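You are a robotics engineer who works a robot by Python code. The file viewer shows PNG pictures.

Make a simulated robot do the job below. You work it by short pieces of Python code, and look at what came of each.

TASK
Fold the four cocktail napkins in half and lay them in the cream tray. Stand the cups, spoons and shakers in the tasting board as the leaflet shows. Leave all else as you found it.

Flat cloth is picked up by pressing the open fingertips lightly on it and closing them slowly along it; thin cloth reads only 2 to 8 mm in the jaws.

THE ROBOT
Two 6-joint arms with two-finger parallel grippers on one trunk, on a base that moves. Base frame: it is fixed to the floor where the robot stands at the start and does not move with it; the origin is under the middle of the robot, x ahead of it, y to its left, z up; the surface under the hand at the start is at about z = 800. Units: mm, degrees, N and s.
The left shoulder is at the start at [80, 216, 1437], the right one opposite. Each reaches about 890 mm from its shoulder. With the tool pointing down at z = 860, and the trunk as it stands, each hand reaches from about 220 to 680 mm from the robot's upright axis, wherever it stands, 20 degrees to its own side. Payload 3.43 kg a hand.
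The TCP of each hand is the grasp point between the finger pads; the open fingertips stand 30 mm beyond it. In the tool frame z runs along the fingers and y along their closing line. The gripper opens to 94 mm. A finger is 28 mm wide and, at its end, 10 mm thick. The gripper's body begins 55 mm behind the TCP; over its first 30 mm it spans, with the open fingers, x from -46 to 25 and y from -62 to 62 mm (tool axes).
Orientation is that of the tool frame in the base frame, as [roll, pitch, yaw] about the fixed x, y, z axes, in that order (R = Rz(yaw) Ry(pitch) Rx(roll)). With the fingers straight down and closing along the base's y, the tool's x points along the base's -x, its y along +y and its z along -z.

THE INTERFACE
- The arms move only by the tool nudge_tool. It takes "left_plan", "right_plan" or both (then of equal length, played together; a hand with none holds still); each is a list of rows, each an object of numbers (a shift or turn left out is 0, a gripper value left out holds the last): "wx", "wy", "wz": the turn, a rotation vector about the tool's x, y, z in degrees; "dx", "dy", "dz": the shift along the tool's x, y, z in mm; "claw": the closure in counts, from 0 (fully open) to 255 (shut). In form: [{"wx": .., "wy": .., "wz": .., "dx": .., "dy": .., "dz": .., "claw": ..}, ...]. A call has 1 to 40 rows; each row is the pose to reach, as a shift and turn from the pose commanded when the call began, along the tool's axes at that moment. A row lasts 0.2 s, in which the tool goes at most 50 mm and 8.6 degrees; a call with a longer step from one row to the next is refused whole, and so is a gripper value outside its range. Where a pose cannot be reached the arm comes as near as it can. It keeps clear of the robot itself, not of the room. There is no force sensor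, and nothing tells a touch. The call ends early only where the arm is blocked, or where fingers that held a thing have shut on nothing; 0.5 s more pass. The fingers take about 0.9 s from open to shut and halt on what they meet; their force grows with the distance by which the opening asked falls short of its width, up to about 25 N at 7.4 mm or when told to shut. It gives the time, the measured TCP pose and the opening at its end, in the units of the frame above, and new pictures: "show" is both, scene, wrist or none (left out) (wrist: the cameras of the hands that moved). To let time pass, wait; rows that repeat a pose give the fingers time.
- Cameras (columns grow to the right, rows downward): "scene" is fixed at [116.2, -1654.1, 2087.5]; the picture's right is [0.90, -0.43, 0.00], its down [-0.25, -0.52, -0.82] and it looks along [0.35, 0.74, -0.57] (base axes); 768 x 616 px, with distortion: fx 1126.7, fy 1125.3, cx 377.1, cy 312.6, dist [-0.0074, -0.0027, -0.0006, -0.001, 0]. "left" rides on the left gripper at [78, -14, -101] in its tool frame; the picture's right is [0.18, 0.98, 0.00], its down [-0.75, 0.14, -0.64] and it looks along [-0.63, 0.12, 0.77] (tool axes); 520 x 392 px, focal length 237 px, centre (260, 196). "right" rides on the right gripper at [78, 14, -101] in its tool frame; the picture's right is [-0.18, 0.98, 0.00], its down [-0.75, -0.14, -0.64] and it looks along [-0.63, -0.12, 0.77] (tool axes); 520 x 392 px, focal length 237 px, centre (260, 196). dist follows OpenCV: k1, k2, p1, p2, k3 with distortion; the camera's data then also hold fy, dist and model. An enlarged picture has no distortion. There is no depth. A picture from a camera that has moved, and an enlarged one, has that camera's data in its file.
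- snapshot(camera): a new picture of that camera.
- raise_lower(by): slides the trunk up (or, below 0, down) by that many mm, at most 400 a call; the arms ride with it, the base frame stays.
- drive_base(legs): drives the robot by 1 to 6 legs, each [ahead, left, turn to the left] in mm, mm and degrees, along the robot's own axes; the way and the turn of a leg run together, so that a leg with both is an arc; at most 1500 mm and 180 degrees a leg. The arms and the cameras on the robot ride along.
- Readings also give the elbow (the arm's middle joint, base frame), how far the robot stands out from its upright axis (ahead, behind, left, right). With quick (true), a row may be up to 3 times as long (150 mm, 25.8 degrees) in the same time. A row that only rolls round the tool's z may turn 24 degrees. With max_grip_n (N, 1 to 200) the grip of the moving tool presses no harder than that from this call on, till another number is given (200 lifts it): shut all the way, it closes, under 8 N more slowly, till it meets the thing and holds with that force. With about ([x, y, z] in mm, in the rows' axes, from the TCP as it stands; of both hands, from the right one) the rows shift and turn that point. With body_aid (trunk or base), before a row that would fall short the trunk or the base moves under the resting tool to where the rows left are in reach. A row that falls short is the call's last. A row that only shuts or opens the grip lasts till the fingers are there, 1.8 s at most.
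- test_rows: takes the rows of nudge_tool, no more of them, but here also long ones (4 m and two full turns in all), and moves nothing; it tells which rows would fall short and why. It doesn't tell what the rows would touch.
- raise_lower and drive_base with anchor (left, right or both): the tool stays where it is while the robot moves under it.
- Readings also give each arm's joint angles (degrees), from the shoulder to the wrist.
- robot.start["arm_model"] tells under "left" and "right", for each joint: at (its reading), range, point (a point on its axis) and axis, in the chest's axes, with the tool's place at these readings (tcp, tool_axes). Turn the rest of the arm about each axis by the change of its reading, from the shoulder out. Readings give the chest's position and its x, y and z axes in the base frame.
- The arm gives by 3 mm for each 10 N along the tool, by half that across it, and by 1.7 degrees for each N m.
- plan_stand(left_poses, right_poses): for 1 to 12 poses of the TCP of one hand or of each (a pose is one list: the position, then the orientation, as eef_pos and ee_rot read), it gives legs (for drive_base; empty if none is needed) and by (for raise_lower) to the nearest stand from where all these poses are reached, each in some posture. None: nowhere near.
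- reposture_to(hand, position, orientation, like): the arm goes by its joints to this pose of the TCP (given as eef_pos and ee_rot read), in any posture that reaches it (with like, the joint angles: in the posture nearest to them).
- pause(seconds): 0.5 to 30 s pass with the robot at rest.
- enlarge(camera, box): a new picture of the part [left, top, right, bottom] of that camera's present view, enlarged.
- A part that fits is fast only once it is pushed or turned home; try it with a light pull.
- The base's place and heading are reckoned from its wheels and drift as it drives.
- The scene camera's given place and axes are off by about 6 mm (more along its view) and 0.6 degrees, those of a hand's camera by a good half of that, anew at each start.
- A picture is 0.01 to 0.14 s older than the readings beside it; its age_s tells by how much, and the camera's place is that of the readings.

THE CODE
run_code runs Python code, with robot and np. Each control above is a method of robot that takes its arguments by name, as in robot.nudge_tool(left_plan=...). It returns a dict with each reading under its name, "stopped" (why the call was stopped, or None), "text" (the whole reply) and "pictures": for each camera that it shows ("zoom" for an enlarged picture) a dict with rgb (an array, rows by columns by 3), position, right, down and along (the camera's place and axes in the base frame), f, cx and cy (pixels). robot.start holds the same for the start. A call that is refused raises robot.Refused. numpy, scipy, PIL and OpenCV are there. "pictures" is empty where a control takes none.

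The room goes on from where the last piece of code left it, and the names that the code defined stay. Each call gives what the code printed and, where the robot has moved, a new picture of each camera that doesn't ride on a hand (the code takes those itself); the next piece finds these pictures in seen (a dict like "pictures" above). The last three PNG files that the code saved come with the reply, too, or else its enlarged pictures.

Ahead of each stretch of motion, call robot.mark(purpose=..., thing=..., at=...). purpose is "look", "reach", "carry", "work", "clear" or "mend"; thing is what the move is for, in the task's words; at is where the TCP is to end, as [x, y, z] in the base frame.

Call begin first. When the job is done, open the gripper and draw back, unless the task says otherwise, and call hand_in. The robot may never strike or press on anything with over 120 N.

Request:
begin()

```text
The code runs in /workdir/runs/start0.
time: 0.0
left_eef_pos: [546.4, 151.8, 999.7]
left_ee_rot: [180.0, 0.0, -180.0]
left_gripper_width: 94.0
left_joint angles: [-7.8, 21.0, 0.0, 92.6, 0.0, -113.5, 7.8]
left_elbow: [243.0, 193.0, 1112.0]
right_eef_pos: [532.3, -351.1, 927.2]
right_ee_rot: [180.0, 0.0, -180.0]
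right_gripper_width: 94.0
right_joint angles: [16.7, 19.0, 0.0, 82.3, 0.0, -101.3, -16.7]
right_elbow: [227.0, -260.0, 1107.0]
trunk travel left (down, up): [-768.0, 72.0]
robot x, y, heading: [-0.9, 0.4, 0.1]
stands out: [590.0, 330.0, 300.0, 410.0]
chest position: [0.4, -0.1, 1436.9]
chest axes: [[1.0, 0.0, -0.0002], [0.0, 1.0, 0.0], [0.0002, 0.0, 1.0]]
at 0 s; pictures: scene
```

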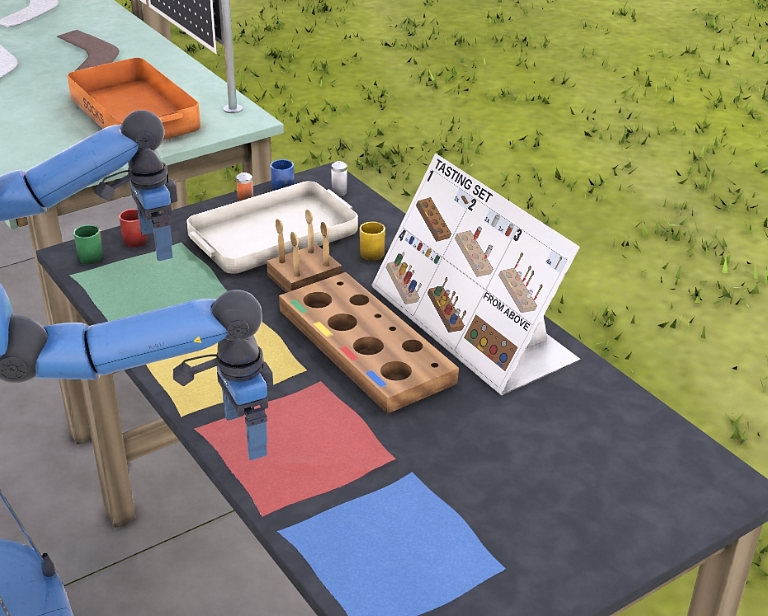

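```python
import numpy as np, cv2, json
from PIL import Image
print({k:(v if k not in('pictures','text') else None) for k,v in robot.start.items()})
r=robot.enlarge(camera="scene", box=[365,140,595,400])
Image.fromarray(r['pictures']['zoom']['rgb']).save('leaf.png')
print(r['pictures']['zoom']['rgb'].shape, {k:v for k,v in r['pictures']['zoom'].items() if k!='rgb'})
L0=robot.snapshot(camera="left")['pictures']['left']; R0=robot.snapshot(camera="right")['pictures']['right']
Image.fromarray(L0['rgb']).resize((1040,784),Image.LANCZOS).save('l.png');Image.fromarray(R0['rgb']).resize((1040,784),Image.LANCZOS).save('r.png')
print({k:v for k,v in L0.items() if k!='rgb'})
```

```text
{'stopped': None, 'text': None, 'time': 0.0, 'left_eef_pos': [546.4, 151.8, 999.7], 'left_ee_rot': [180.0, 0.0, -180.0], 'left_gripper_width': 94.0, 'left_joint angles': [-7.8, 21.0, 0.0, 92.6, 0.0, -113.5, 7.8], 'left_elbow': [243.0, 193.0, 1112.0], 'right_eef_pos': [532.3, -351.1, 927.2], 'right_ee_rot': [180.0, 0.0, -180.0], 'right_gripper_width': 94.0, 'right_joint angles': [16.7, 19.0, 0.0, 82.3, 0.0, -101.3, -16.7], 'right_elbow': [227.0, -260.0, 1107.0], 'trunk travel left (down, up)': [-768.0, 72.0], 'robot x, y, heading': [-0.9, 0.4, 0.1], 'stands out': [590.0, 330.0, 300.0, 410.0], 'chest position': [0.4, -0.1, 1436.9], 'chest axes': [[1.0, 0.0, -0.0002], [0.0, 1.0, 0.0], [0.0002, 0.0, 1.0]], 'pictures': None, 'arm_model': {'left': {'at': [-7.79, 21.01, 0.0, 92.56, 0.0, -113.54, 7.75], 'range': [[-107.0, 107.0], [-66.0, 124.0], [0.0, 0.0], [2.0, 147.0], [-164.0, 164.0], [-115.0, 115.0], [-172.0, 172.0]], 'point': [[79.6, 215.7, 102.1], [79.6, 215.7, 0.2], [118.3, 210.4, -101.3], [242.7, 193.4, -324.8], [349.6, 178.8, -318.1], [545.7, 151.9, -231.7], [545.8, 151.9, -301.7]], 'axis': [[-0.0002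, 0.0, 1.0], [-0.1355, -0.9908, 0.0], [0.0, 0.0, 0.0], [-0.1355, -0.9908, 0.0], [-0.908, 0.1242, -0.4001], [-0.1356, -0.9908, 0.0001], [-0.0008, 0.0002, 1.0]], 'slides': [False, False, False, False, False, False, False], 'tcp': [545.9, 151.9, -436.7], 'tool_axes': [[-1.0, 0.0007, -0.0008], [0.0007, 1.0, -0.0002], [0.0008, -0.0002, -1.0]]}, 'right': {'at': [16.67, 19.05, 0.0, 82.26, -0.02, -101.3, -16.69], 'range': [[-107.0, 107.0], [-66.0, 124.0], [0.0, 0.0], [2.0, 147.0], [-164.0, 164.0], [-115.0, 115.0], [-172.0, 172.0]], 'point': [[79.6, -215.6, 102.1], [79.6, -215.6, 0.2], [113.7, -225.8, -102.5], [226.6, -259.6, -330.2], [329.0, -290.2, -346.6], [531.8, -351.0, -304.2], [531.8, -351.0, -374.2]], 'axis': [[0.0002, 0.0, -1.0], [-0.2869, -0.958, 0.0], [0.0, 0.0, 0.0], [-0.2869, -0.958, 0.0], [0.9393, -0.2813, 0.1964], [-0.287, -0.9579, 0.0003], [0.0003, -0.0004, -1.0]], 'slides': [False, False, False, False, False, False, False], 'tcp': [531.9, -351.1, -509.2], 'tool_axes': [[-1.0, -0.0002, -0.0003], [-0.0002, 1.0, -0.0004], [0.0003, -0.0004, -1.0]]}}}
(614, 768, 3) {'position': array([  116.2, -1654.1,  2087.5]), 'right': array([ 0.9017, -0.4324,  0.    ]), 'down': array([-0.2484, -0.5181, -0.8184]), 'along': array([ 0.3539,  0.738 , -0.5746]), 'f': 2657.9, 'cx': 140.9, 'cy': 407.7, 'age_s': 0.042}
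{'position': array([ 468.4,  137. , 1101.3]), 'right': array([-1.829e-01,  9.831e-01, -7.000e-04]), 'down': array([0.7537, 0.1407, 0.642 ]), 'along': array([ 0.6312,  0.1169, -0.7667]), 'f': 237.0, 'cx': 260.0, 'cy': 196.0, 'age_s': 0.035}
at 0 s; pictures: leaf.png, l.png, r.png
```

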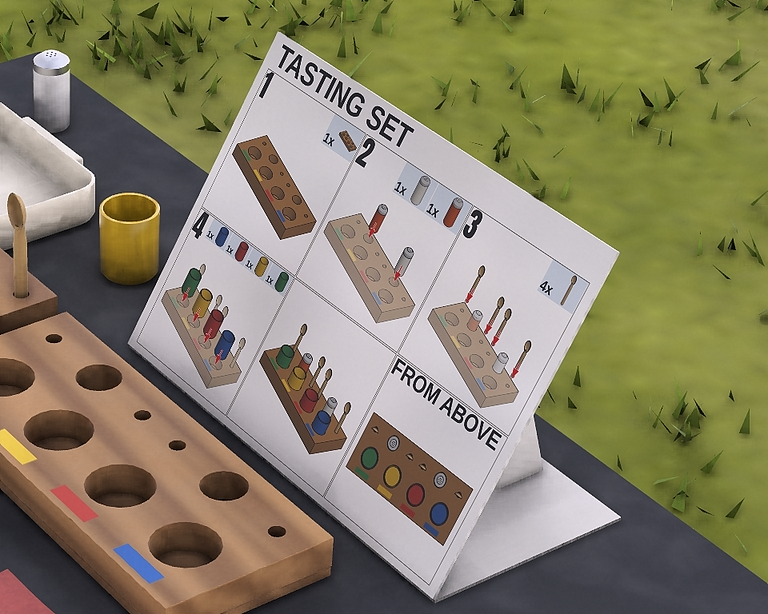

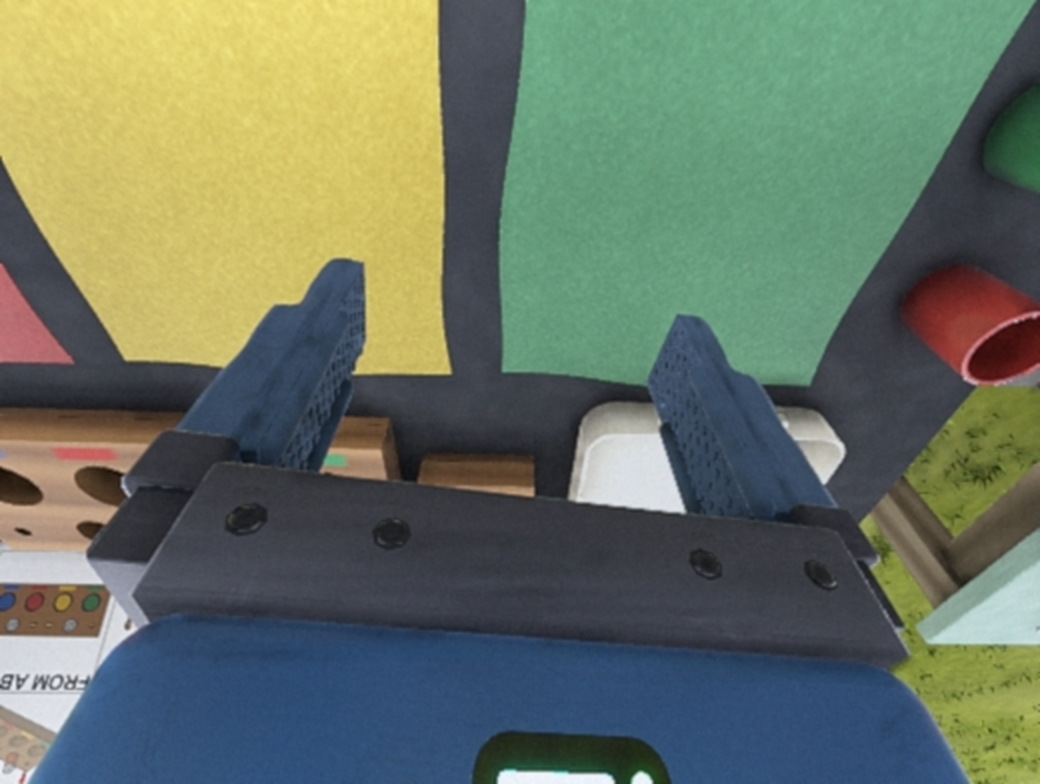

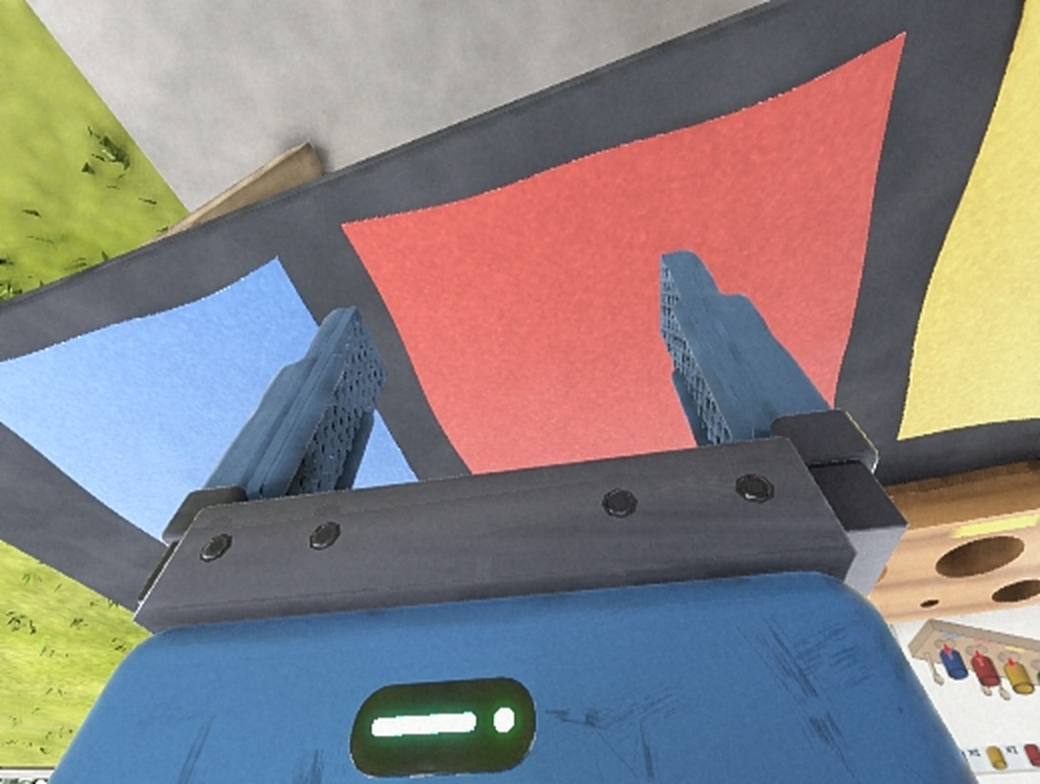

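```python
def zoom(cam,box,name=None):
    p=robot.enlarge(camera=cam, box=box)['pictures']['zoom']
    if name: Image.fromarray(p['rgb']).save(name)
    return p
Z1=zoom('scene',[410,150,540,290],'a.png')
Z2=zoom('scene',[380,225,510,345],'b.png')
Z3=zoom('scene',[450,245,580,375],'c.png')
```

```text
at 0 s; pictures: a.png, b.png, c.png
```

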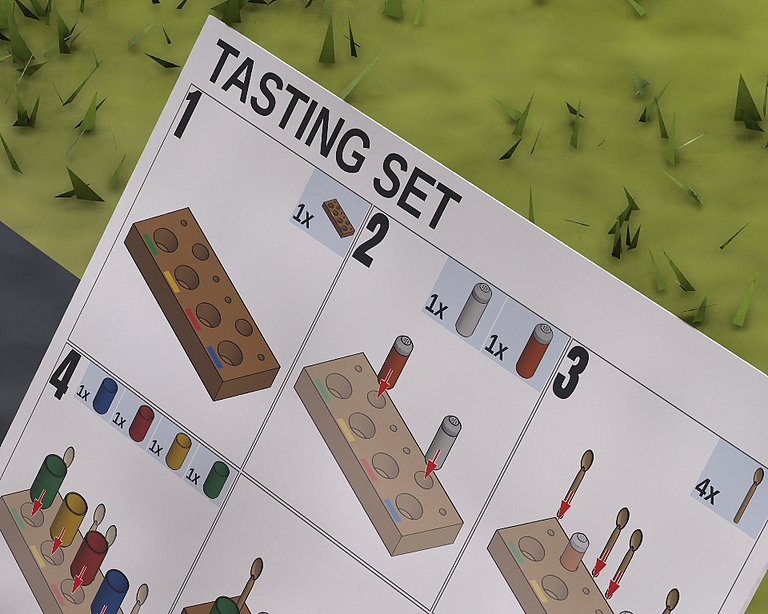

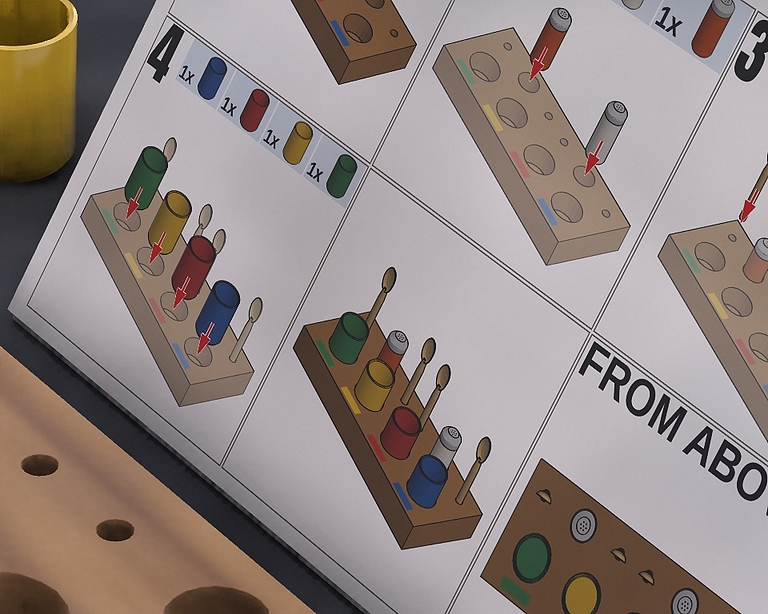

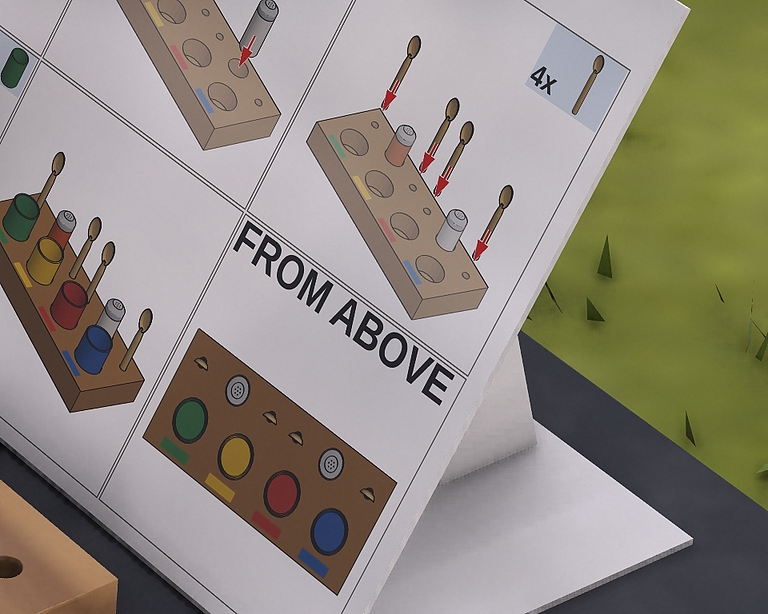

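```python
Z4=zoom('scene',[180,145,400,300],'a.png')
Z5=zoom('scene',[260,260,470,425],'b.png')
Z6=zoom('scene',[30,190,240,350],'c.png')
for Z in (Z4,Z5,Z6): print(Z['rgb'].shape,Z['f'],Z['cx'],Z['cy'])
```

```text
(614, 768, 3) 3933.3 687.8 622.1
(614, 768, 3) 4120.3 428.0 197.5
(614, 768, 3) 4120.3 1269.0 463.0
at 0 s; pictures: a.png, b.png, c.png
```

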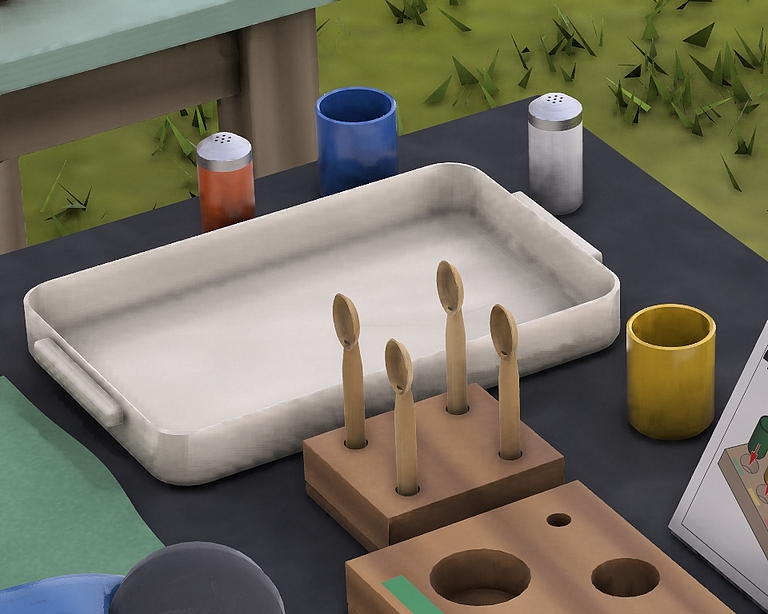

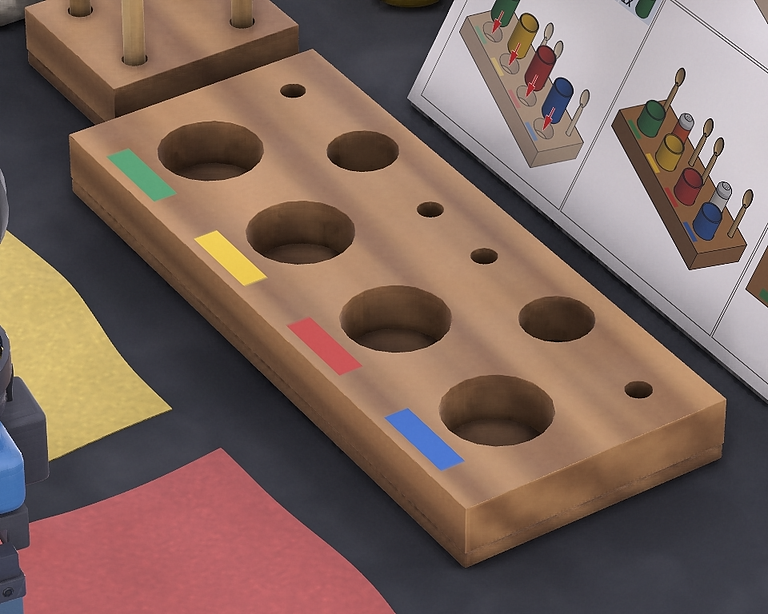

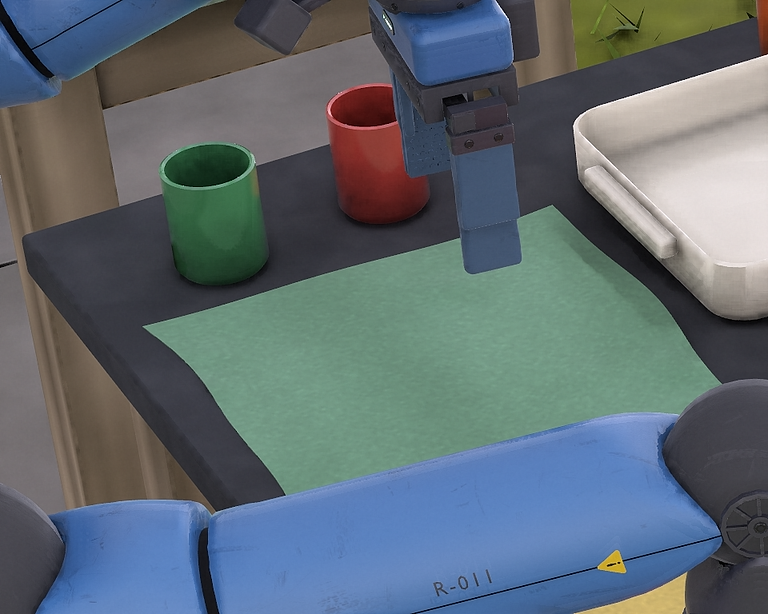

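```python
S0=robot.start['pictures']['scene']
print({k:v for k,v in S0.items() if k!='rgb'})
def ray(p,u,v):
    if p.get('dist') is not None and np.any(np.array(p['dist'])!=0):
        K=np.array([[p['f'],0,p['cx']],[0,p.get('fy',p['f']),p['cy']],[0,0,1.]])
        x,y=cv2.undistortPoints(np.array([[[u,v]]],float),K,np.array(p['dist'],float))[0,0]
    else:
        x=(u-p['cx'])/p['f'];y=(v-p['cy'])/p.get('fy',p['f'])
    d=np.array(p['along'])+x*np.array(p['right'])+y*np.array(p['down'])
    return np.array(p['position'],float),d/np.linalg.norm(d)
def bp(p,u,v,z=800):
    o,d=ray(p,u,v); return o+d*(z-o[2])/d[2]
def proj(p,X):
    X=np.array(X,float)-np.array(p['position'])
    c=np.stack([X@np.array(p['right']),X@np.array(p['down']),X@np.array(p['along'])],-1)
    if p.get('dist') is not None and np.any(np.array(p['dist'])!=0):
        K=np.array([[p['f'],0,p['cx']],[0,p.get('fy',p['f']),p['cy']],[0,0,1.]])
        return cv2.projectPoints(c.reshape(-1,1,3),np.zeros(3),np.zeros(3),K,np.array(p['dist'],float))[0].reshape(c.shape[:-1]+(2,))
    return np.stack([p['cx']+p['f']*c[...,0]/c[...,2],p['cy']+p.get('fy',p['f'])*c[...,1]/c[...,2]],-1)
def tri(obs):
    A=np.zeros((3,3));b=np.zeros(3)
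    for p,u,v in obs:
        o,d=ray(p,u,v);M=np.eye(3)-np.outer(d,d);A+=M;b+=M@o
    X=np.linalg.solve(A,b)
    res=[np.linalg.norm(np.cross(X-ray(p,u,v)[0],ray(p,u,v)[1])) for p,u,v in obs]
    return X,res
np.set_printoptions(precision=1,suppress=True)
for n,pts in dict(green=[(69,275),(182,243),(229,290)],yellow=[(307,371),(182,415),(260,322)],red=[(194,429),(320,381),(395,459),(262,515)],blue=[(278,531),(412,473),(505,569)],table=[(36,252),(335,168),(768,486)]).items():
    print(n,[bp(S0,*q) for q in pts])
print('tri red near-left',tri([(S0,194,429),(R0,905/2,33/2)]))
print('tri red near-right',tri([(S0,262,515),(R0,342/2,224/2)]))
print('tri blue near-left',tri([(S0,278,531),(R0,278/2,257/2)]))
print('tri yellow far-right',tri([(S0,307,371),(R0,898/2,440/2),(L0,125/2,360/2)]))
print('tri green far-left',tri([(Z6,553,205),(L0,810/2,385/2)]))
print('tri red far-left',tri([(Z5,221,448),(L0,73/2,363/2)]))
print('tray base',[bp(Z4,*q) for q in [(180,486),(620,340),(27,345)]])
print('board base',[bp(Z5,*q) for q in [(468,568),(723,458),(73,193)]])
print('cups',bp(Z4,671,410),bp(Z6,221,255),bp(Z6,385,198),'salt',bp(Z4,555,200))
```

```text
{'position': array([  116.2, -1654.1,  2087.5]), 'right': array([ 0.9017, -0.4324,  0.    ]), 'down': array([-0.2484, -0.5181, -0.8184]), 'along': array([ 0.3539,  0.738 , -0.5746]), 'f': 1126.7, 'cx': 377.1, 'cy': 312.6, 'fy': 1125.3, 'dist': array([-0.0074, -0.0027, -0.0006, -0.001 ,  0.    ]), 'model': 'radial', 'age_s': 0.042}
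green [array([388.4, 400.8, 800. ]), array([640. , 421.8, 800. ]), array([670.7, 203.2, 800. ])]
yellow [array([ 710.7, -114.3,  800. ]), array([ 463.7, -135.3,  800. ]), array([687.8,  70. , 800. ])]
red [array([ 471. , -180.3,  800. ]), array([ 720.6, -152. ,  800. ]), array([ 751.2, -399.5,  800. ]), array([ 503.4, -425.3,  800. ])]
blue [array([ 513.5, -468.6,  800. ]), array([ 761.4, -442.2,  800. ]), array([ 792.3, -689. ,  800. ])]
table [array([345.2, 522. , 800. ]), array([1082. ,  596.7,  800. ]), array([1271.6, -721.9,  800. ])]
tri red near-left (array([ 478.4, -201. ,  816.3]), [np.float64(12.070695017418723), np.float64(12.070695017418538)])
tri red near-right (array([ 510.1, -431.9,  809.5]), [np.float64(9.192880234180459), np.float64(9.192880234180338)])
tri blue near-left (array([ 521. , -471.3,  805.9]), [np.float64(8.892886921288262), np.float64(8.892886921288387)])
tri yellow far-right (array([ 721.9, -122.4,  807.1]), [np.float64(13.846010616385728), np.float64(8.614486482325683), np.float64(10.875770964307524)])
tri green far-left (array([630.5, 371. , 840.4]), [np.float64(7.574930571257331), np.float64(7.574930571257421)])
tri red far-left (array([ 728.2, -154.9,  809.9]), [np.float64(10.686449828490183), np.float64(10.686449828490103)])
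tray base [array([696.2, 259.1, 800. ]), array([1005.1,  299. ,  800. ]), array([663.9, 455.8, 800. ])]
board base [array([ 792.2, -289.1,  800. ]), array([ 944.1, -268. ,  800. ]), array([736.7,  87. , 800. ])]
cups [998.3 209.4 800. ] [447.2 456.3 800. ] [551.4 477.3 800. ] salt [1042.2  483.6  800. ]
at 0 s; pictures: none, as the robot has not moved
```

```python
from scipy.spatial.transform import Rotation as Rot
def RM(rpy): return Rot.from_euler('xyz',rpy,degrees=True).as_matrix()
ZF1=zoom('scene',[110,170,238,273]);ZF2=zoom('scene',[195,375,323,478])
def draw(p,pts,name,col=(255,255,0)):
    im=p['rgb'].copy()
    for q in np.atleast_2d(proj(p,pts)):
        cv2.drawMarker(im,(int(round(q[0])),int(round(q[1]))),col,cv2.MARKER_CROSS,9,1)
    Image.fromarray(im).save(name)
st=robot.start
for Z,h,n in((ZF1,'left','a.png'),(ZF2,'right','b.png')):
    P=np.array(st[h+'_eef_pos']);R=RM(st[h+'_ee_rot'])
    pts=[P+R@np.array([x,y,30]) for x in(-14,14) for y in(-57,-47,47,57)]
    draw(Z,pts,n);print(proj(Z,pts),Z['f'])
```

```text
[[451.2 523.9]
 [441.4 508.5]
 [352.3 368.5]
 [343.2 354.2]
 [364.3 544.8]
 [354.7 529.2]
 [268.  388. ]
 [259.1 373.5]] 6713.9
[[510.2 475.1]
 [496.2 451.9]
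 [369.7 242.4]
 [356.9 221. ]
 [409.9 506.7]
 [396.2 483.1]
 [272.9 271.3]
 [260.3 249.7]] 6708.6
at 0 s; pictures: a.png, b.png
```

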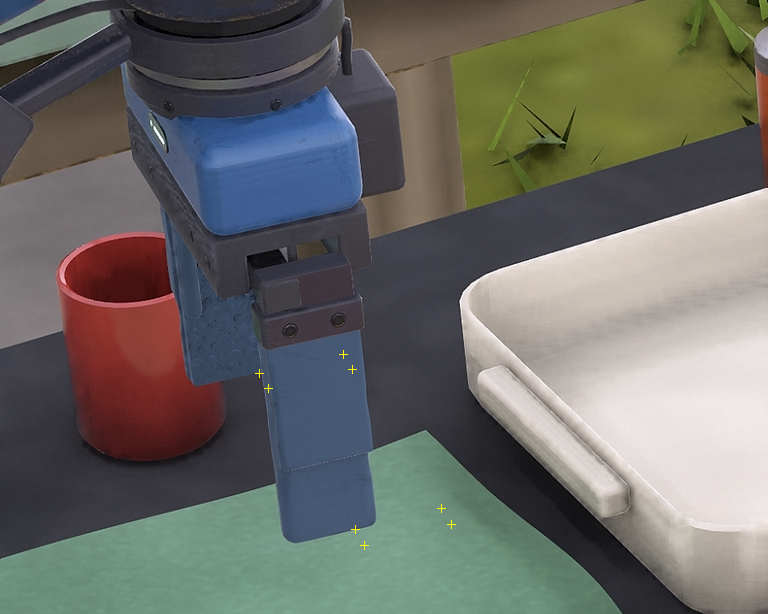

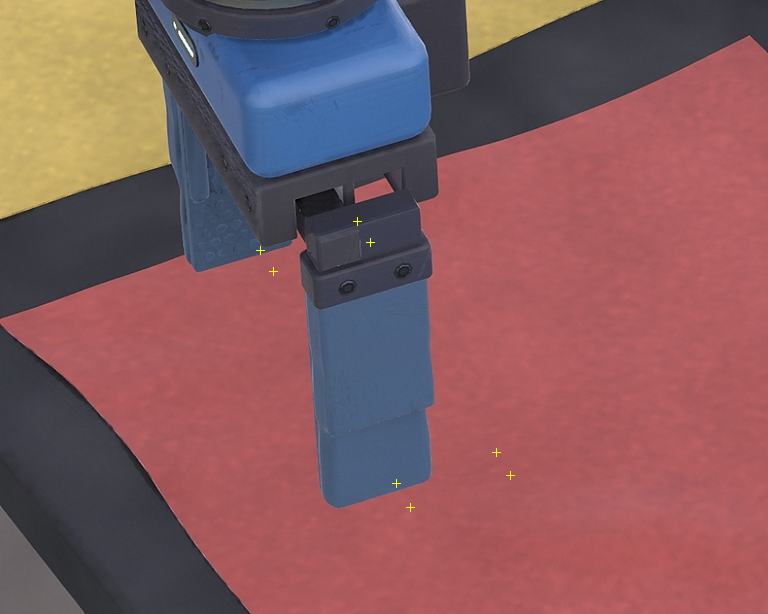

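```python
from scipy.optimize import least_squares
def adj(p,c):
    # c: rotvec(deg) in camera axes, shift(mm) in camera axes
    A=np.stack([p['right'],p['down'],p['along']],1).astype(float)
    U,_,Vt=np.linalg.svd(A);A=U@Vt
    A2=A@Rot.from_rotvec(np.radians(c[:3])).as_matrix()
    q=dict(p);q['right'],q['down'],q['along']=A2[:,0],A2[:,1],A2[:,2];q['position']=np.array(p['position'])+A@np.array(c[3:6]);return q
fing=[]
PL=np.array(st['left_eef_pos']);PR=np.array(st['right_eef_pos']);Rd=RM([180,0,180])
fing=[(ZF1,PL+Rd@[14,-57,30],(288,544)),(ZF1,PL+Rd@[-14,-57,30],(376,523)),(ZF1,PL+Rd@[14,47,30],(193,387)),
(ZF2,PR+Rd@[14,-57,30],(332,510)),(ZF2,PR+Rd@[-14,-57,30],(431,479)),(ZF2,PR+Rd@[14,47,30],(196,273))]
def res(c):
    r=[(proj(adj(p,c),X)-uv)/2.5 for p,X,uv in fing]
    return np.r_[np.concatenate(r),c[:3]/0.45,c[3:]/[4,4,8]]
CS=least_squares(res,np.zeros(6)).x;print(np.round(CS,2).tolist(),res(CS))
S=adj(S0,CS)
print('red near-left',tri([(adj(ZF2,CS),0,320),(R0,905/2,33/2)]))
print('red near-right',tri([(S,262,515),(R0,342/2,224/2)]))
print('blue near-left',tri([(S,278,531),(R0,278/2,257/2)]))
print('yellow far-right',tri([(adj(Z5,CS),171,409),(R0,898/2,440/2),(L0,125/2,360/2)]))
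print('green far-left',tri([(adj(Z6,CS),553,205),(L0,810/2,385/2)]))
print('red far-left',tri([(adj(Z5,CS),221,448),(L0,73/2,363/2)]))
def ortho(ps,x0,x1,y0,y1,z,s=1.0):
    # picture up = +x, picture left = +y
    xs=np.arange(x1,x0,-1/s);ys=np.arange(y1,y0,-1/s)
    X,Y=np.meshgrid(xs,ys,indexing='ij');P=np.stack([X,Y,np.full_like(X,z)],-1)
    out=np.zeros(X.shape+(3,),np.uint8)
    for p in ps:
        uv=proj(p,P).astype(np.float32);h,w=p['rgb'].shape[:2]
        dep=(P-np.array(p['position']))@np.array(p['along'])
        m=(uv[...,0]>=0)&(uv[...,0]<=w-1)&(uv[...,1]>=0)&(uv[...,1]<=h-1)&(dep>0)
        im=cv2.remap(p['rgb'],uv[...,0],uv[...,1],cv2.INTER_LINEAR);out[m]=im[m]
    return out
def grid(im,x0,x1,y0,y1,s,step=100):
    im=im.copy();ov=im.copy()
    for x in range(int(np.ceil(x0/step))*step,int(x1)+1,step):
        r=int(round((x1-x)*s));cv2.line(ov,(0,r),(im.shape[1],r),(255,255,255),1)
    for y in range(int(np.ceil(y0/step))*step,int(y1)+1,step):
        c=int(round((y1-y)*s));cv2.line(ov,(c,0),(c,im.shape[0]),(255,255,255),1)
    im=cv2.addWeighted(im,.7,ov,.3,0)
    for x in range(int(np.ceil(x0/step))*step,int(x1)+1,step): cv2.putText(im,str(x),(2,int((x1-x)*s)-2),0,.4,(255,255,0),1)
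    for y in range(int(np.ceil(y0/step))*step,int(y1)+1,step): cv2.putText(im,str(y),(int((y1-y)*s)+2,12),0,.4,(255,255,0),1)
    return im
o=ortho([S,adj(Z4,CS),adj(Z5,CS),adj(Z6,CS)],100,1350,-850,1250,800,0.6)
Image.fromarray(grid(o,100,1350,-850,1250,0.6)).save('a.png')
```

```text
[0.02, 0.58, -0.16, 1.71, -0.25, 0.76] [ 0.2  0.  -0.   0.2 -0.2 -0.2 -0.2 -0.1  0.5 -0.3 -0.3  0.3  0.1  1.3
 -0.4  0.4 -0.1  0.1]
red near-left (array([ 491.2, -197.5,  807.4]), [np.float64(0.5775726599623136), np.float64(0.5775726599623637)])
red near-right (array([ 521.8, -436. ,  802.9]), [np.float64(0.08782817218829447), np.float64(0.08782817218844557)])
blue near-left (array([ 532.5, -476.4,  800.1]), [np.float64(0.13265525112810425), np.float64(0.13265525112793128)])
yellow far-right (array([ 733.7, -124. ,  802.4]), [np.float64(2.0660893856312073), np.float64(2.5028640945362746), np.float64(3.956907620125114)])
green far-left (array([664.2, 413.5, 800.8]), [np.float64(0.7028365942026074), np.float64(0.7028365942027411)])
red far-left (array([ 743.8, -163.7,  804.4]), [np.float64(2.90216945351748), np.float64(2.9021694535175553)])
at 0 s; pictures: a.png
```

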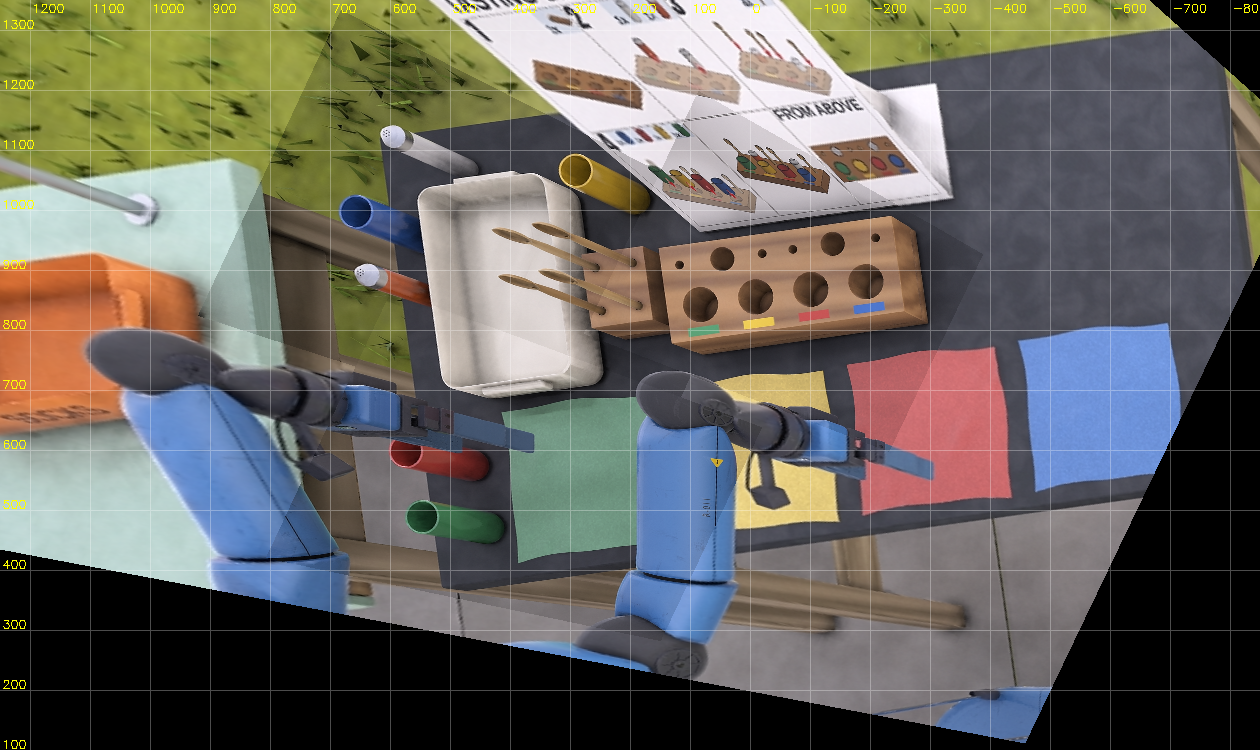

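```python
def ps(**k):
    try:
        r=robot.plan_stand(**k);print(r['text'])
    except Exception as e: print('ERR',e)
ps(right_poses=[[1070,480,860,180,0,180]])
ps(left_poses=[[1070,480,860,180,0,180]])
ps(right_poses=[[900,0,860,180,0,180]])
ps(left_poses=[[900,0,860,180,0,180]])
ps(left_poses=[[760,380,850,180,0,187]],right_poses=[[960,405,850,180,0,187]])
ps(left_poses=[[1070,480,860,180,-45,180]])
ps(left_poses=[[1070,480,860,180,45,180]])
print(robot.test_rows(left_plan=[{'dx':-200,'dz':100}])['text'])
zoom('scene',[0,470,140,616],'a.png');zoom('scene',[0,220,260,560],'b.png')
```

```text
legs: None
by: None
legs: None
by: None
legs: [[300.0, 75.0, 0.0], [0.0, 0.0, 15.0]]
by: -100.0
legs: [[300.0, -150.0, 0.0], [0.0, 0.0, -15.0]]
by: -100.0
legs: None
by: None
legs: None
by: None
legs: [[225.0, 150.0, 0.0], [0.0, 0.0, -30.0]]
by: -400.0
left hand would fall short: row 1 (row 1: the arm is stretched; short by 63.0 mm and 0.0 degrees; the last pose is in reach with the trunk moved by -200.0 mm; with body_aid the robot looks for a place from which the rows are in reach)
at 0 s; pictures: scene, a.png, b.png
```

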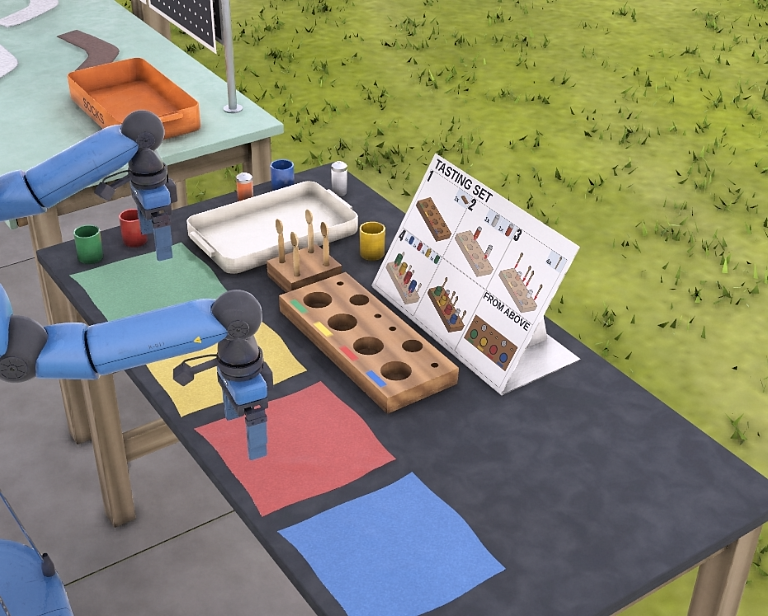

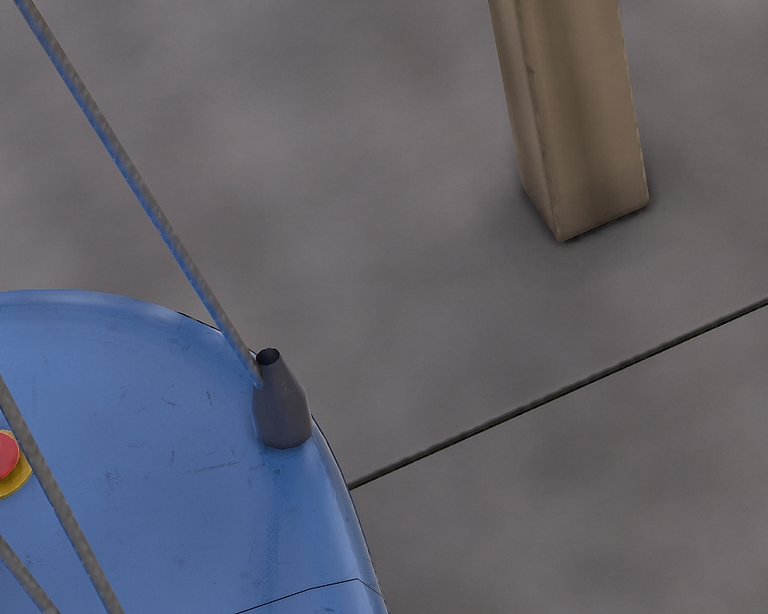

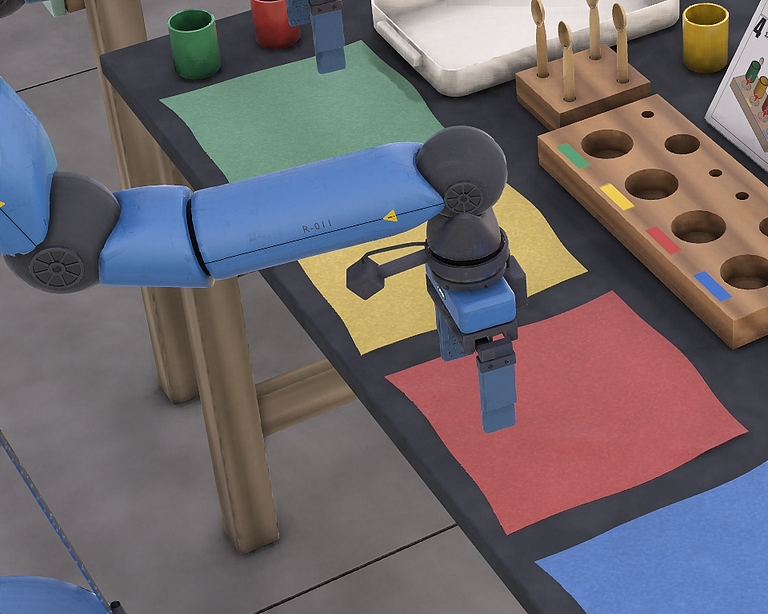

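```python
def bpy(p,u,v,y):
    o,d=ray(p,u,v); return o+d*(y-o[1])/d[1]
for q in [(48,565),(0,492),(0,545),(20,610),(65,600)]: print(q,bpy(S,*q,0),bpy(S,*q,100),bpy(S,*q,-100))
print('leg',bp(S,104,516,0),bp(S,113,527,0),bp(S,135,520,0),'mint leg',bp(S,72,443,0))
for x in (950,1000,1050,1100,1200,1400):
    print(x,end=' ');ps(right_poses=[[x,-300,900,180,0,180]])
for x in (-1000,-1400,-2000):
    print(x,end=' ');ps(right_poses=[[x,-300,900,180,0,0]])
```

```text
(48, 565) [218.8   0.  399.5] [224.8 100.  297.5] [ 212.7 -100.   501.6]
(0, 492) [165.9   0.  619.9] [168.8 100.  531.2] [ 163.  -100.   708.6]
(0, 545) [142.5   0.  490.8] [144.  100.  394.3] [ 141.  -100.   587.3]
(20, 610) [147.6   0.  302.5] [149.3 100.  194.6] [ 145.8 -100.   410.4]
(65, 600) [235.4   0.  288.2] [242.5 100.  179.4] [ 228.3 -100.   397. ]
leg [408.6 496.1   0. ] [419.1 448.3   0. ] [476.1 448.3   0. ] mint leg [401.8 809.    0. ]
950 legs: [[300.0, -75.0, 0.0], [0.0, 0.0, 30.0]]
by: -100.0
1000 legs: [[300.0, -150.0, 0.0], [0.0, 0.0, 60.0]]
by: -100.0
1050 legs: [[300.0, -225.0, 0.0], [0.0, 0.0, 60.0]]
by: -100.0
1100 legs: [[300.0, -150.0, 0.0], [0.0, 0.0, 60.0]]
by: -200.0
1200 legs: None
by: None
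1400 legs: None
by: None
-1000 legs: [[-375.0, 0.0, 0.0], [0.0, 0.0, -60.0]]
by: -100.0
-1400 legs: [[-1050.0, 225.0, 0.0], [0.0, 0.0, -30.0]]
by: 0.0
-2000 legs: [[-1200.0, -225.0, 0.0], [0.0, 0.0, -90.0]]
by: -200.0
at 0 s; pictures: scene
```

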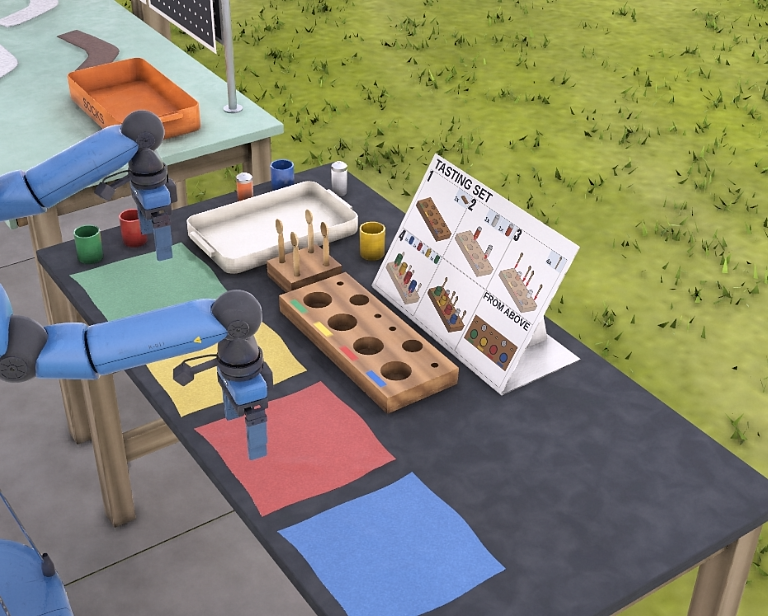

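```python
def zs(u,v,w=128,name=None,cam='scene'):
    p=zoom(cam,[u-w/2,v-w*0.4,u+w/2,v+w*0.4],name);return p
ZA=zs(305,250,128,'a.png');ZB=zs(265,190,128,'b.png');ZC=zs(345,210,128,'c.png')
```

```text
at 0 s; pictures: a.png, b.png, c.png
```

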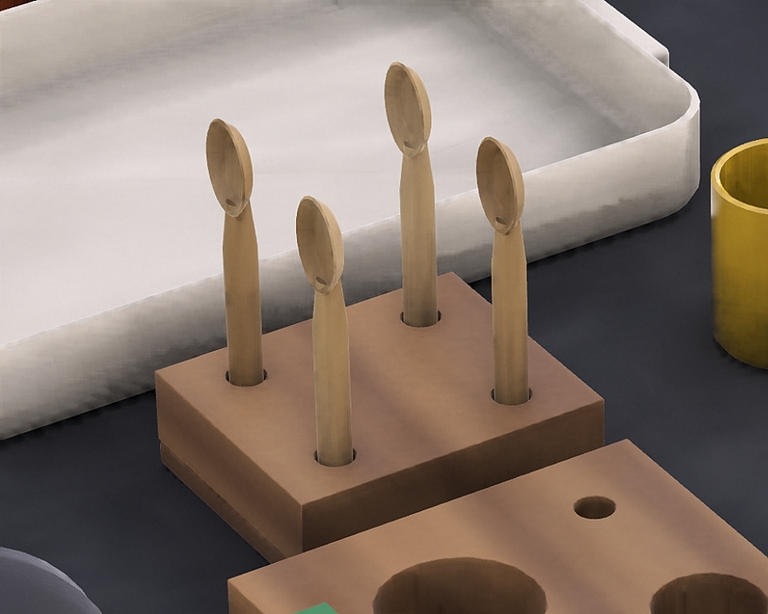

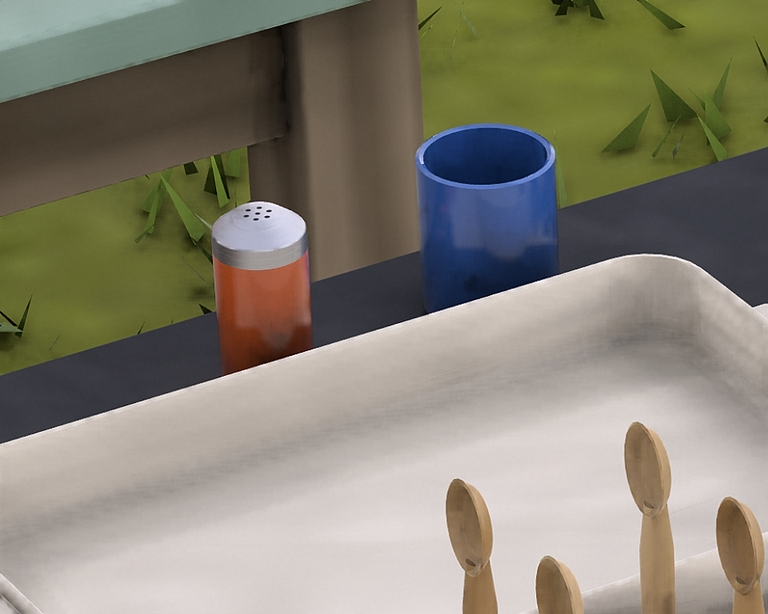

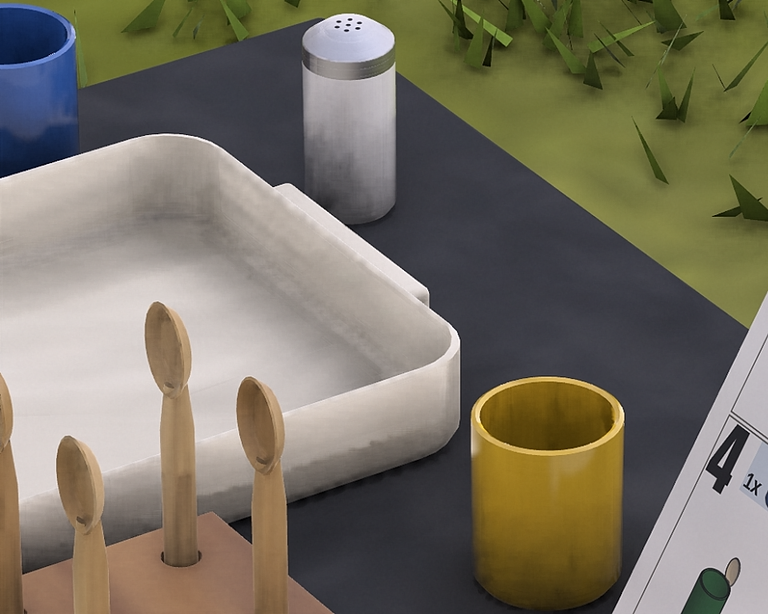

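```python
ZD=zs(340,315,128,'a.png');ZE=zs(400,365,128,'b.png');ZG=zs(95,245,128,'c.png')
```

```text
at 0 s; pictures: a.png, b.png, c.png
```

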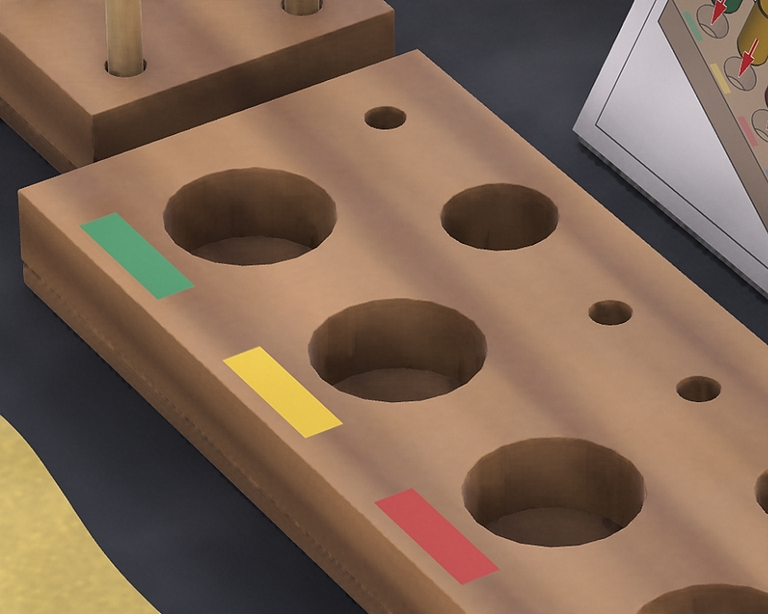

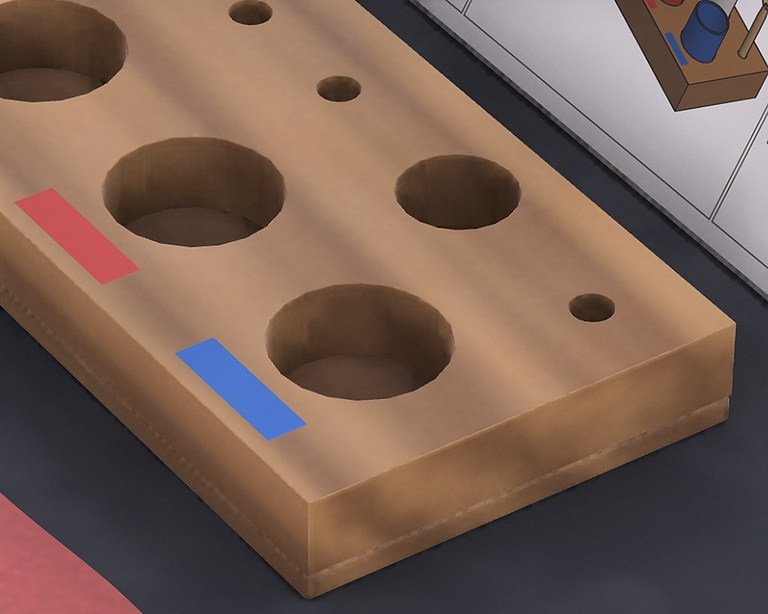

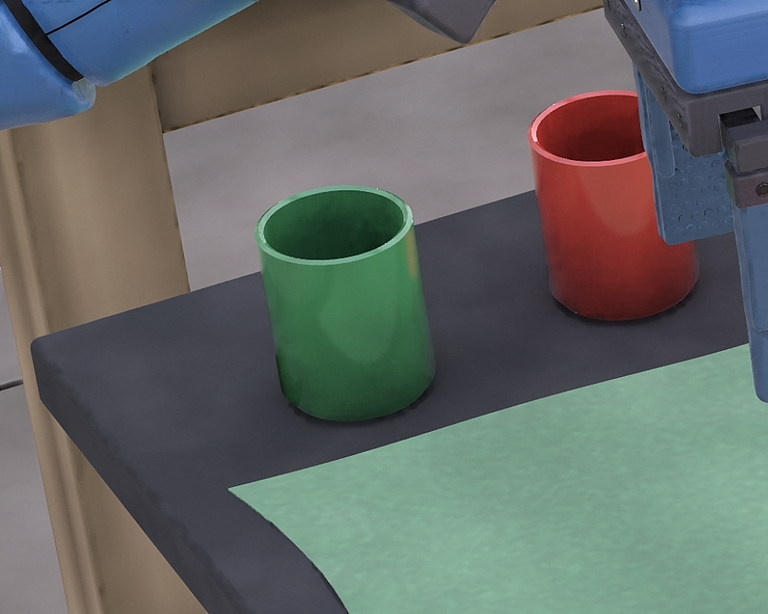

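```python
A_=lambda p:adj(p,CS)
def height(p,base,uv):
    # z on the vertical through base that is nearest to pixel ray
    o,d=ray(p,*uv);t=((base[:2]-o[:2])@d[:2])/(d[:2]@d[:2]);return (o+t*d)[2]
ZT=800
O=bp(A_(ZG),30,343,ZT);print('table corner',O)
e2=bp(S,318,614,ZT);print(e2,np.degrees(np.arctan2(e2[0]-O[0],O[1]-e2[1])))
b=bp(A_(ZE),308,600,ZT);hb=height(A_(ZE),b,(309,503));print('board corner',b,hb,height(A_(ZE),b,(309,575)))
ZBD=hb+0.7
cs=[bp(A_(ZD),19,190,ZBD),bp(A_(ZD),417,49,ZBD),bp(A_(ZE),736,323,ZBD),bp(A_(ZE),309,503,ZBD)];print(np.array(cs))
print('board sides',[np.linalg.norm(cs[i]-cs[i-1]) for i in range(4)],np.degrees(np.arctan2(cs[3][0]-cs[0][0],cs[0][1]-cs[3][1])))
from scipy.ndimage import map_coordinates, gaussian_filter
def fitcirc(p,c,r,z,arc=(0,360),win=7,n=90,iters=3,fix_r=False,sig=0.8):
    img=gaussian_filter(p['rgb'].astype(float),(sig,sig,0));c=np.array(c[:2],float)
    th=np.radians(np.linspace(arc[0],arc[1],n,endpoint=False))
    for it in range(iters):
        P=np.stack([c[0]+r*np.cos(th),c[1]+r*np.sin(th),np.full(n,z)],1);uv=proj(p,P)
        t=np.gradient(uv,axis=0);t/=np.linalg.norm(t,axis=1)[:,None];nn=np.stack([t[:,1],-t[:,0]],1)
        s=np.arange(-win,win+.01,.25);Q=uv[:,None]+s[None,:,None]*nn[:,None]
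        ok=(Q[...,0].min(1)>1)&(Q[...,0].max(1)<img.shape[1]-2)&(Q[...,1].min(1)>1)&(Q[...,1].max(1)<img.shape[0]-2)
        V=np.stack([map_coordinates(img[...,k],[Q[...,1],Q[...,0]],order=1) for k in range(3)],-1)
        g=np.linalg.norm(np.gradient(V,axis=1),axis=2);k=g.argmax(1);E=Q[np.arange(n),k][ok]
        W=np.array([bp(p,*e,z)[:2] for e in E])
        f=lambda x:np.linalg.norm(W-x[:2],axis=1)-(r if fix_r else x[2])
        x=least_squares(f,np.r_[c,r],loss='cauchy',f_scale=.3).x;c=x[:2];r=r if fix_r else x[2];win=max(2,win*.6)
    return np.r_[c,z],r,np.median(abs(f(x))),E
H={}
for n,Z,uv,r in [('green',ZD,(250,216),28),('yellow',ZD,(397,350),28),('red',ZE,(194,191),28),('blue',ZE,(360,341),28),('paprika',ZD,(499,217),19),('salt',ZE,(458,192),19),('s1',ZD,(385,118),7),('s2',ZD,(610,312),7),('s3',ZE,(338,88),7),('s4',ZE,(591,307),7)]:
    c,r,e,_=fitcirc(A_(Z),bp(A_(Z),*uv,ZBD),r,ZBD);H[n]=c;print(n,c,round(2*r,1),round(e,2))
# cups: bottom front point and rim
def cyl(p,bot,top,l,r):
    o,d=ray(p,*bot);b=bp(p,*bot,ZT);h=d[:2]/np.linalg.norm(d[:2])
    rad=np.linalg.norm(np.subtract(l,r))/2/p['f']*((b-o)@p['along'])
    c=b.copy();c[:2]+=h*rad;return c,2*rad,height(p,c,top)
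print('green',cyl(A_(ZG),(358,422),(336,224),(257,230),(415,218)))
print('red',cyl(A_(ZG),(625,321),(604,127),(529,135),(682,122)))
print('yellow',cyl(A_(ZC),(546,610),(548,416),(471,416),(625,416)))
print('salt',cyl(A_(ZC),(350,224),(349,22),(302,50),(396,50)))
b=bp(A_(ZA),161,461,ZT);print('stand',b,height(A_(ZA),b,(156,371)))
```

```text
table corner [370.9 511.4 800. ]
[ 523.6 -653.   800. ] 7.46796214008661
board corner [ 812.  -296.8  800. ] 836.8199368930368 809.5704299307622
[[ 759.5   78.5  837.5]
 [ 913.5  100.   837.5]
 [ 965.7 -276.3  837.5]
 [ 811.4 -297.4  837.5]]
board sides [np.float64(379.5174966068535), np.float64(155.47061254698355), np.float64(379.93882224398345), np.float64(155.77055925113513)] 7.85655081369523
green [822.1  32.3 837.5] 56.8 0.1
yellow [834.5 -56.8 837.5] 56.9 0.11
red [ 846.8 -146.2  837.5] 56.8 0.1
blue [ 859.1 -235.4  837.5] 56.8 0.1
paprika [895.8  -3.  837.5] 38.9 0.1
salt [ 920.4 -181.5  837.5] 38.9 0.09
s1 [886.2  66.5 837.5] 14.1 0.1
s2 [904.7 -67.4 837.5] 14.1 0.09
s3 [ 911.5 -117.   837.5] 14.1 0.03
s4 [ 930.  -250.8  837.5] 14.0 0.07
green (array([468.3, 437.1, 800. ]), np.float64(55.83032658655331), np.float64(864.4521635519447))
red (array([573.2, 462.4, 800. ]), np.float64(55.38926972984011), np.float64(864.7096129710262))
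yellow (array([1019.3,  193.9,  800. ]), np.float64(54.741147987266736), np.float64(863.737632046716))
salt (array([1067.6,  470.7,  800. ]), np.float64(36.59007114257818), np.float64(878.3215264101389))
stand [785.1 208.8 800. ] 837.0363940311086
at 0 s; pictures: none, as the robot has not moved
```

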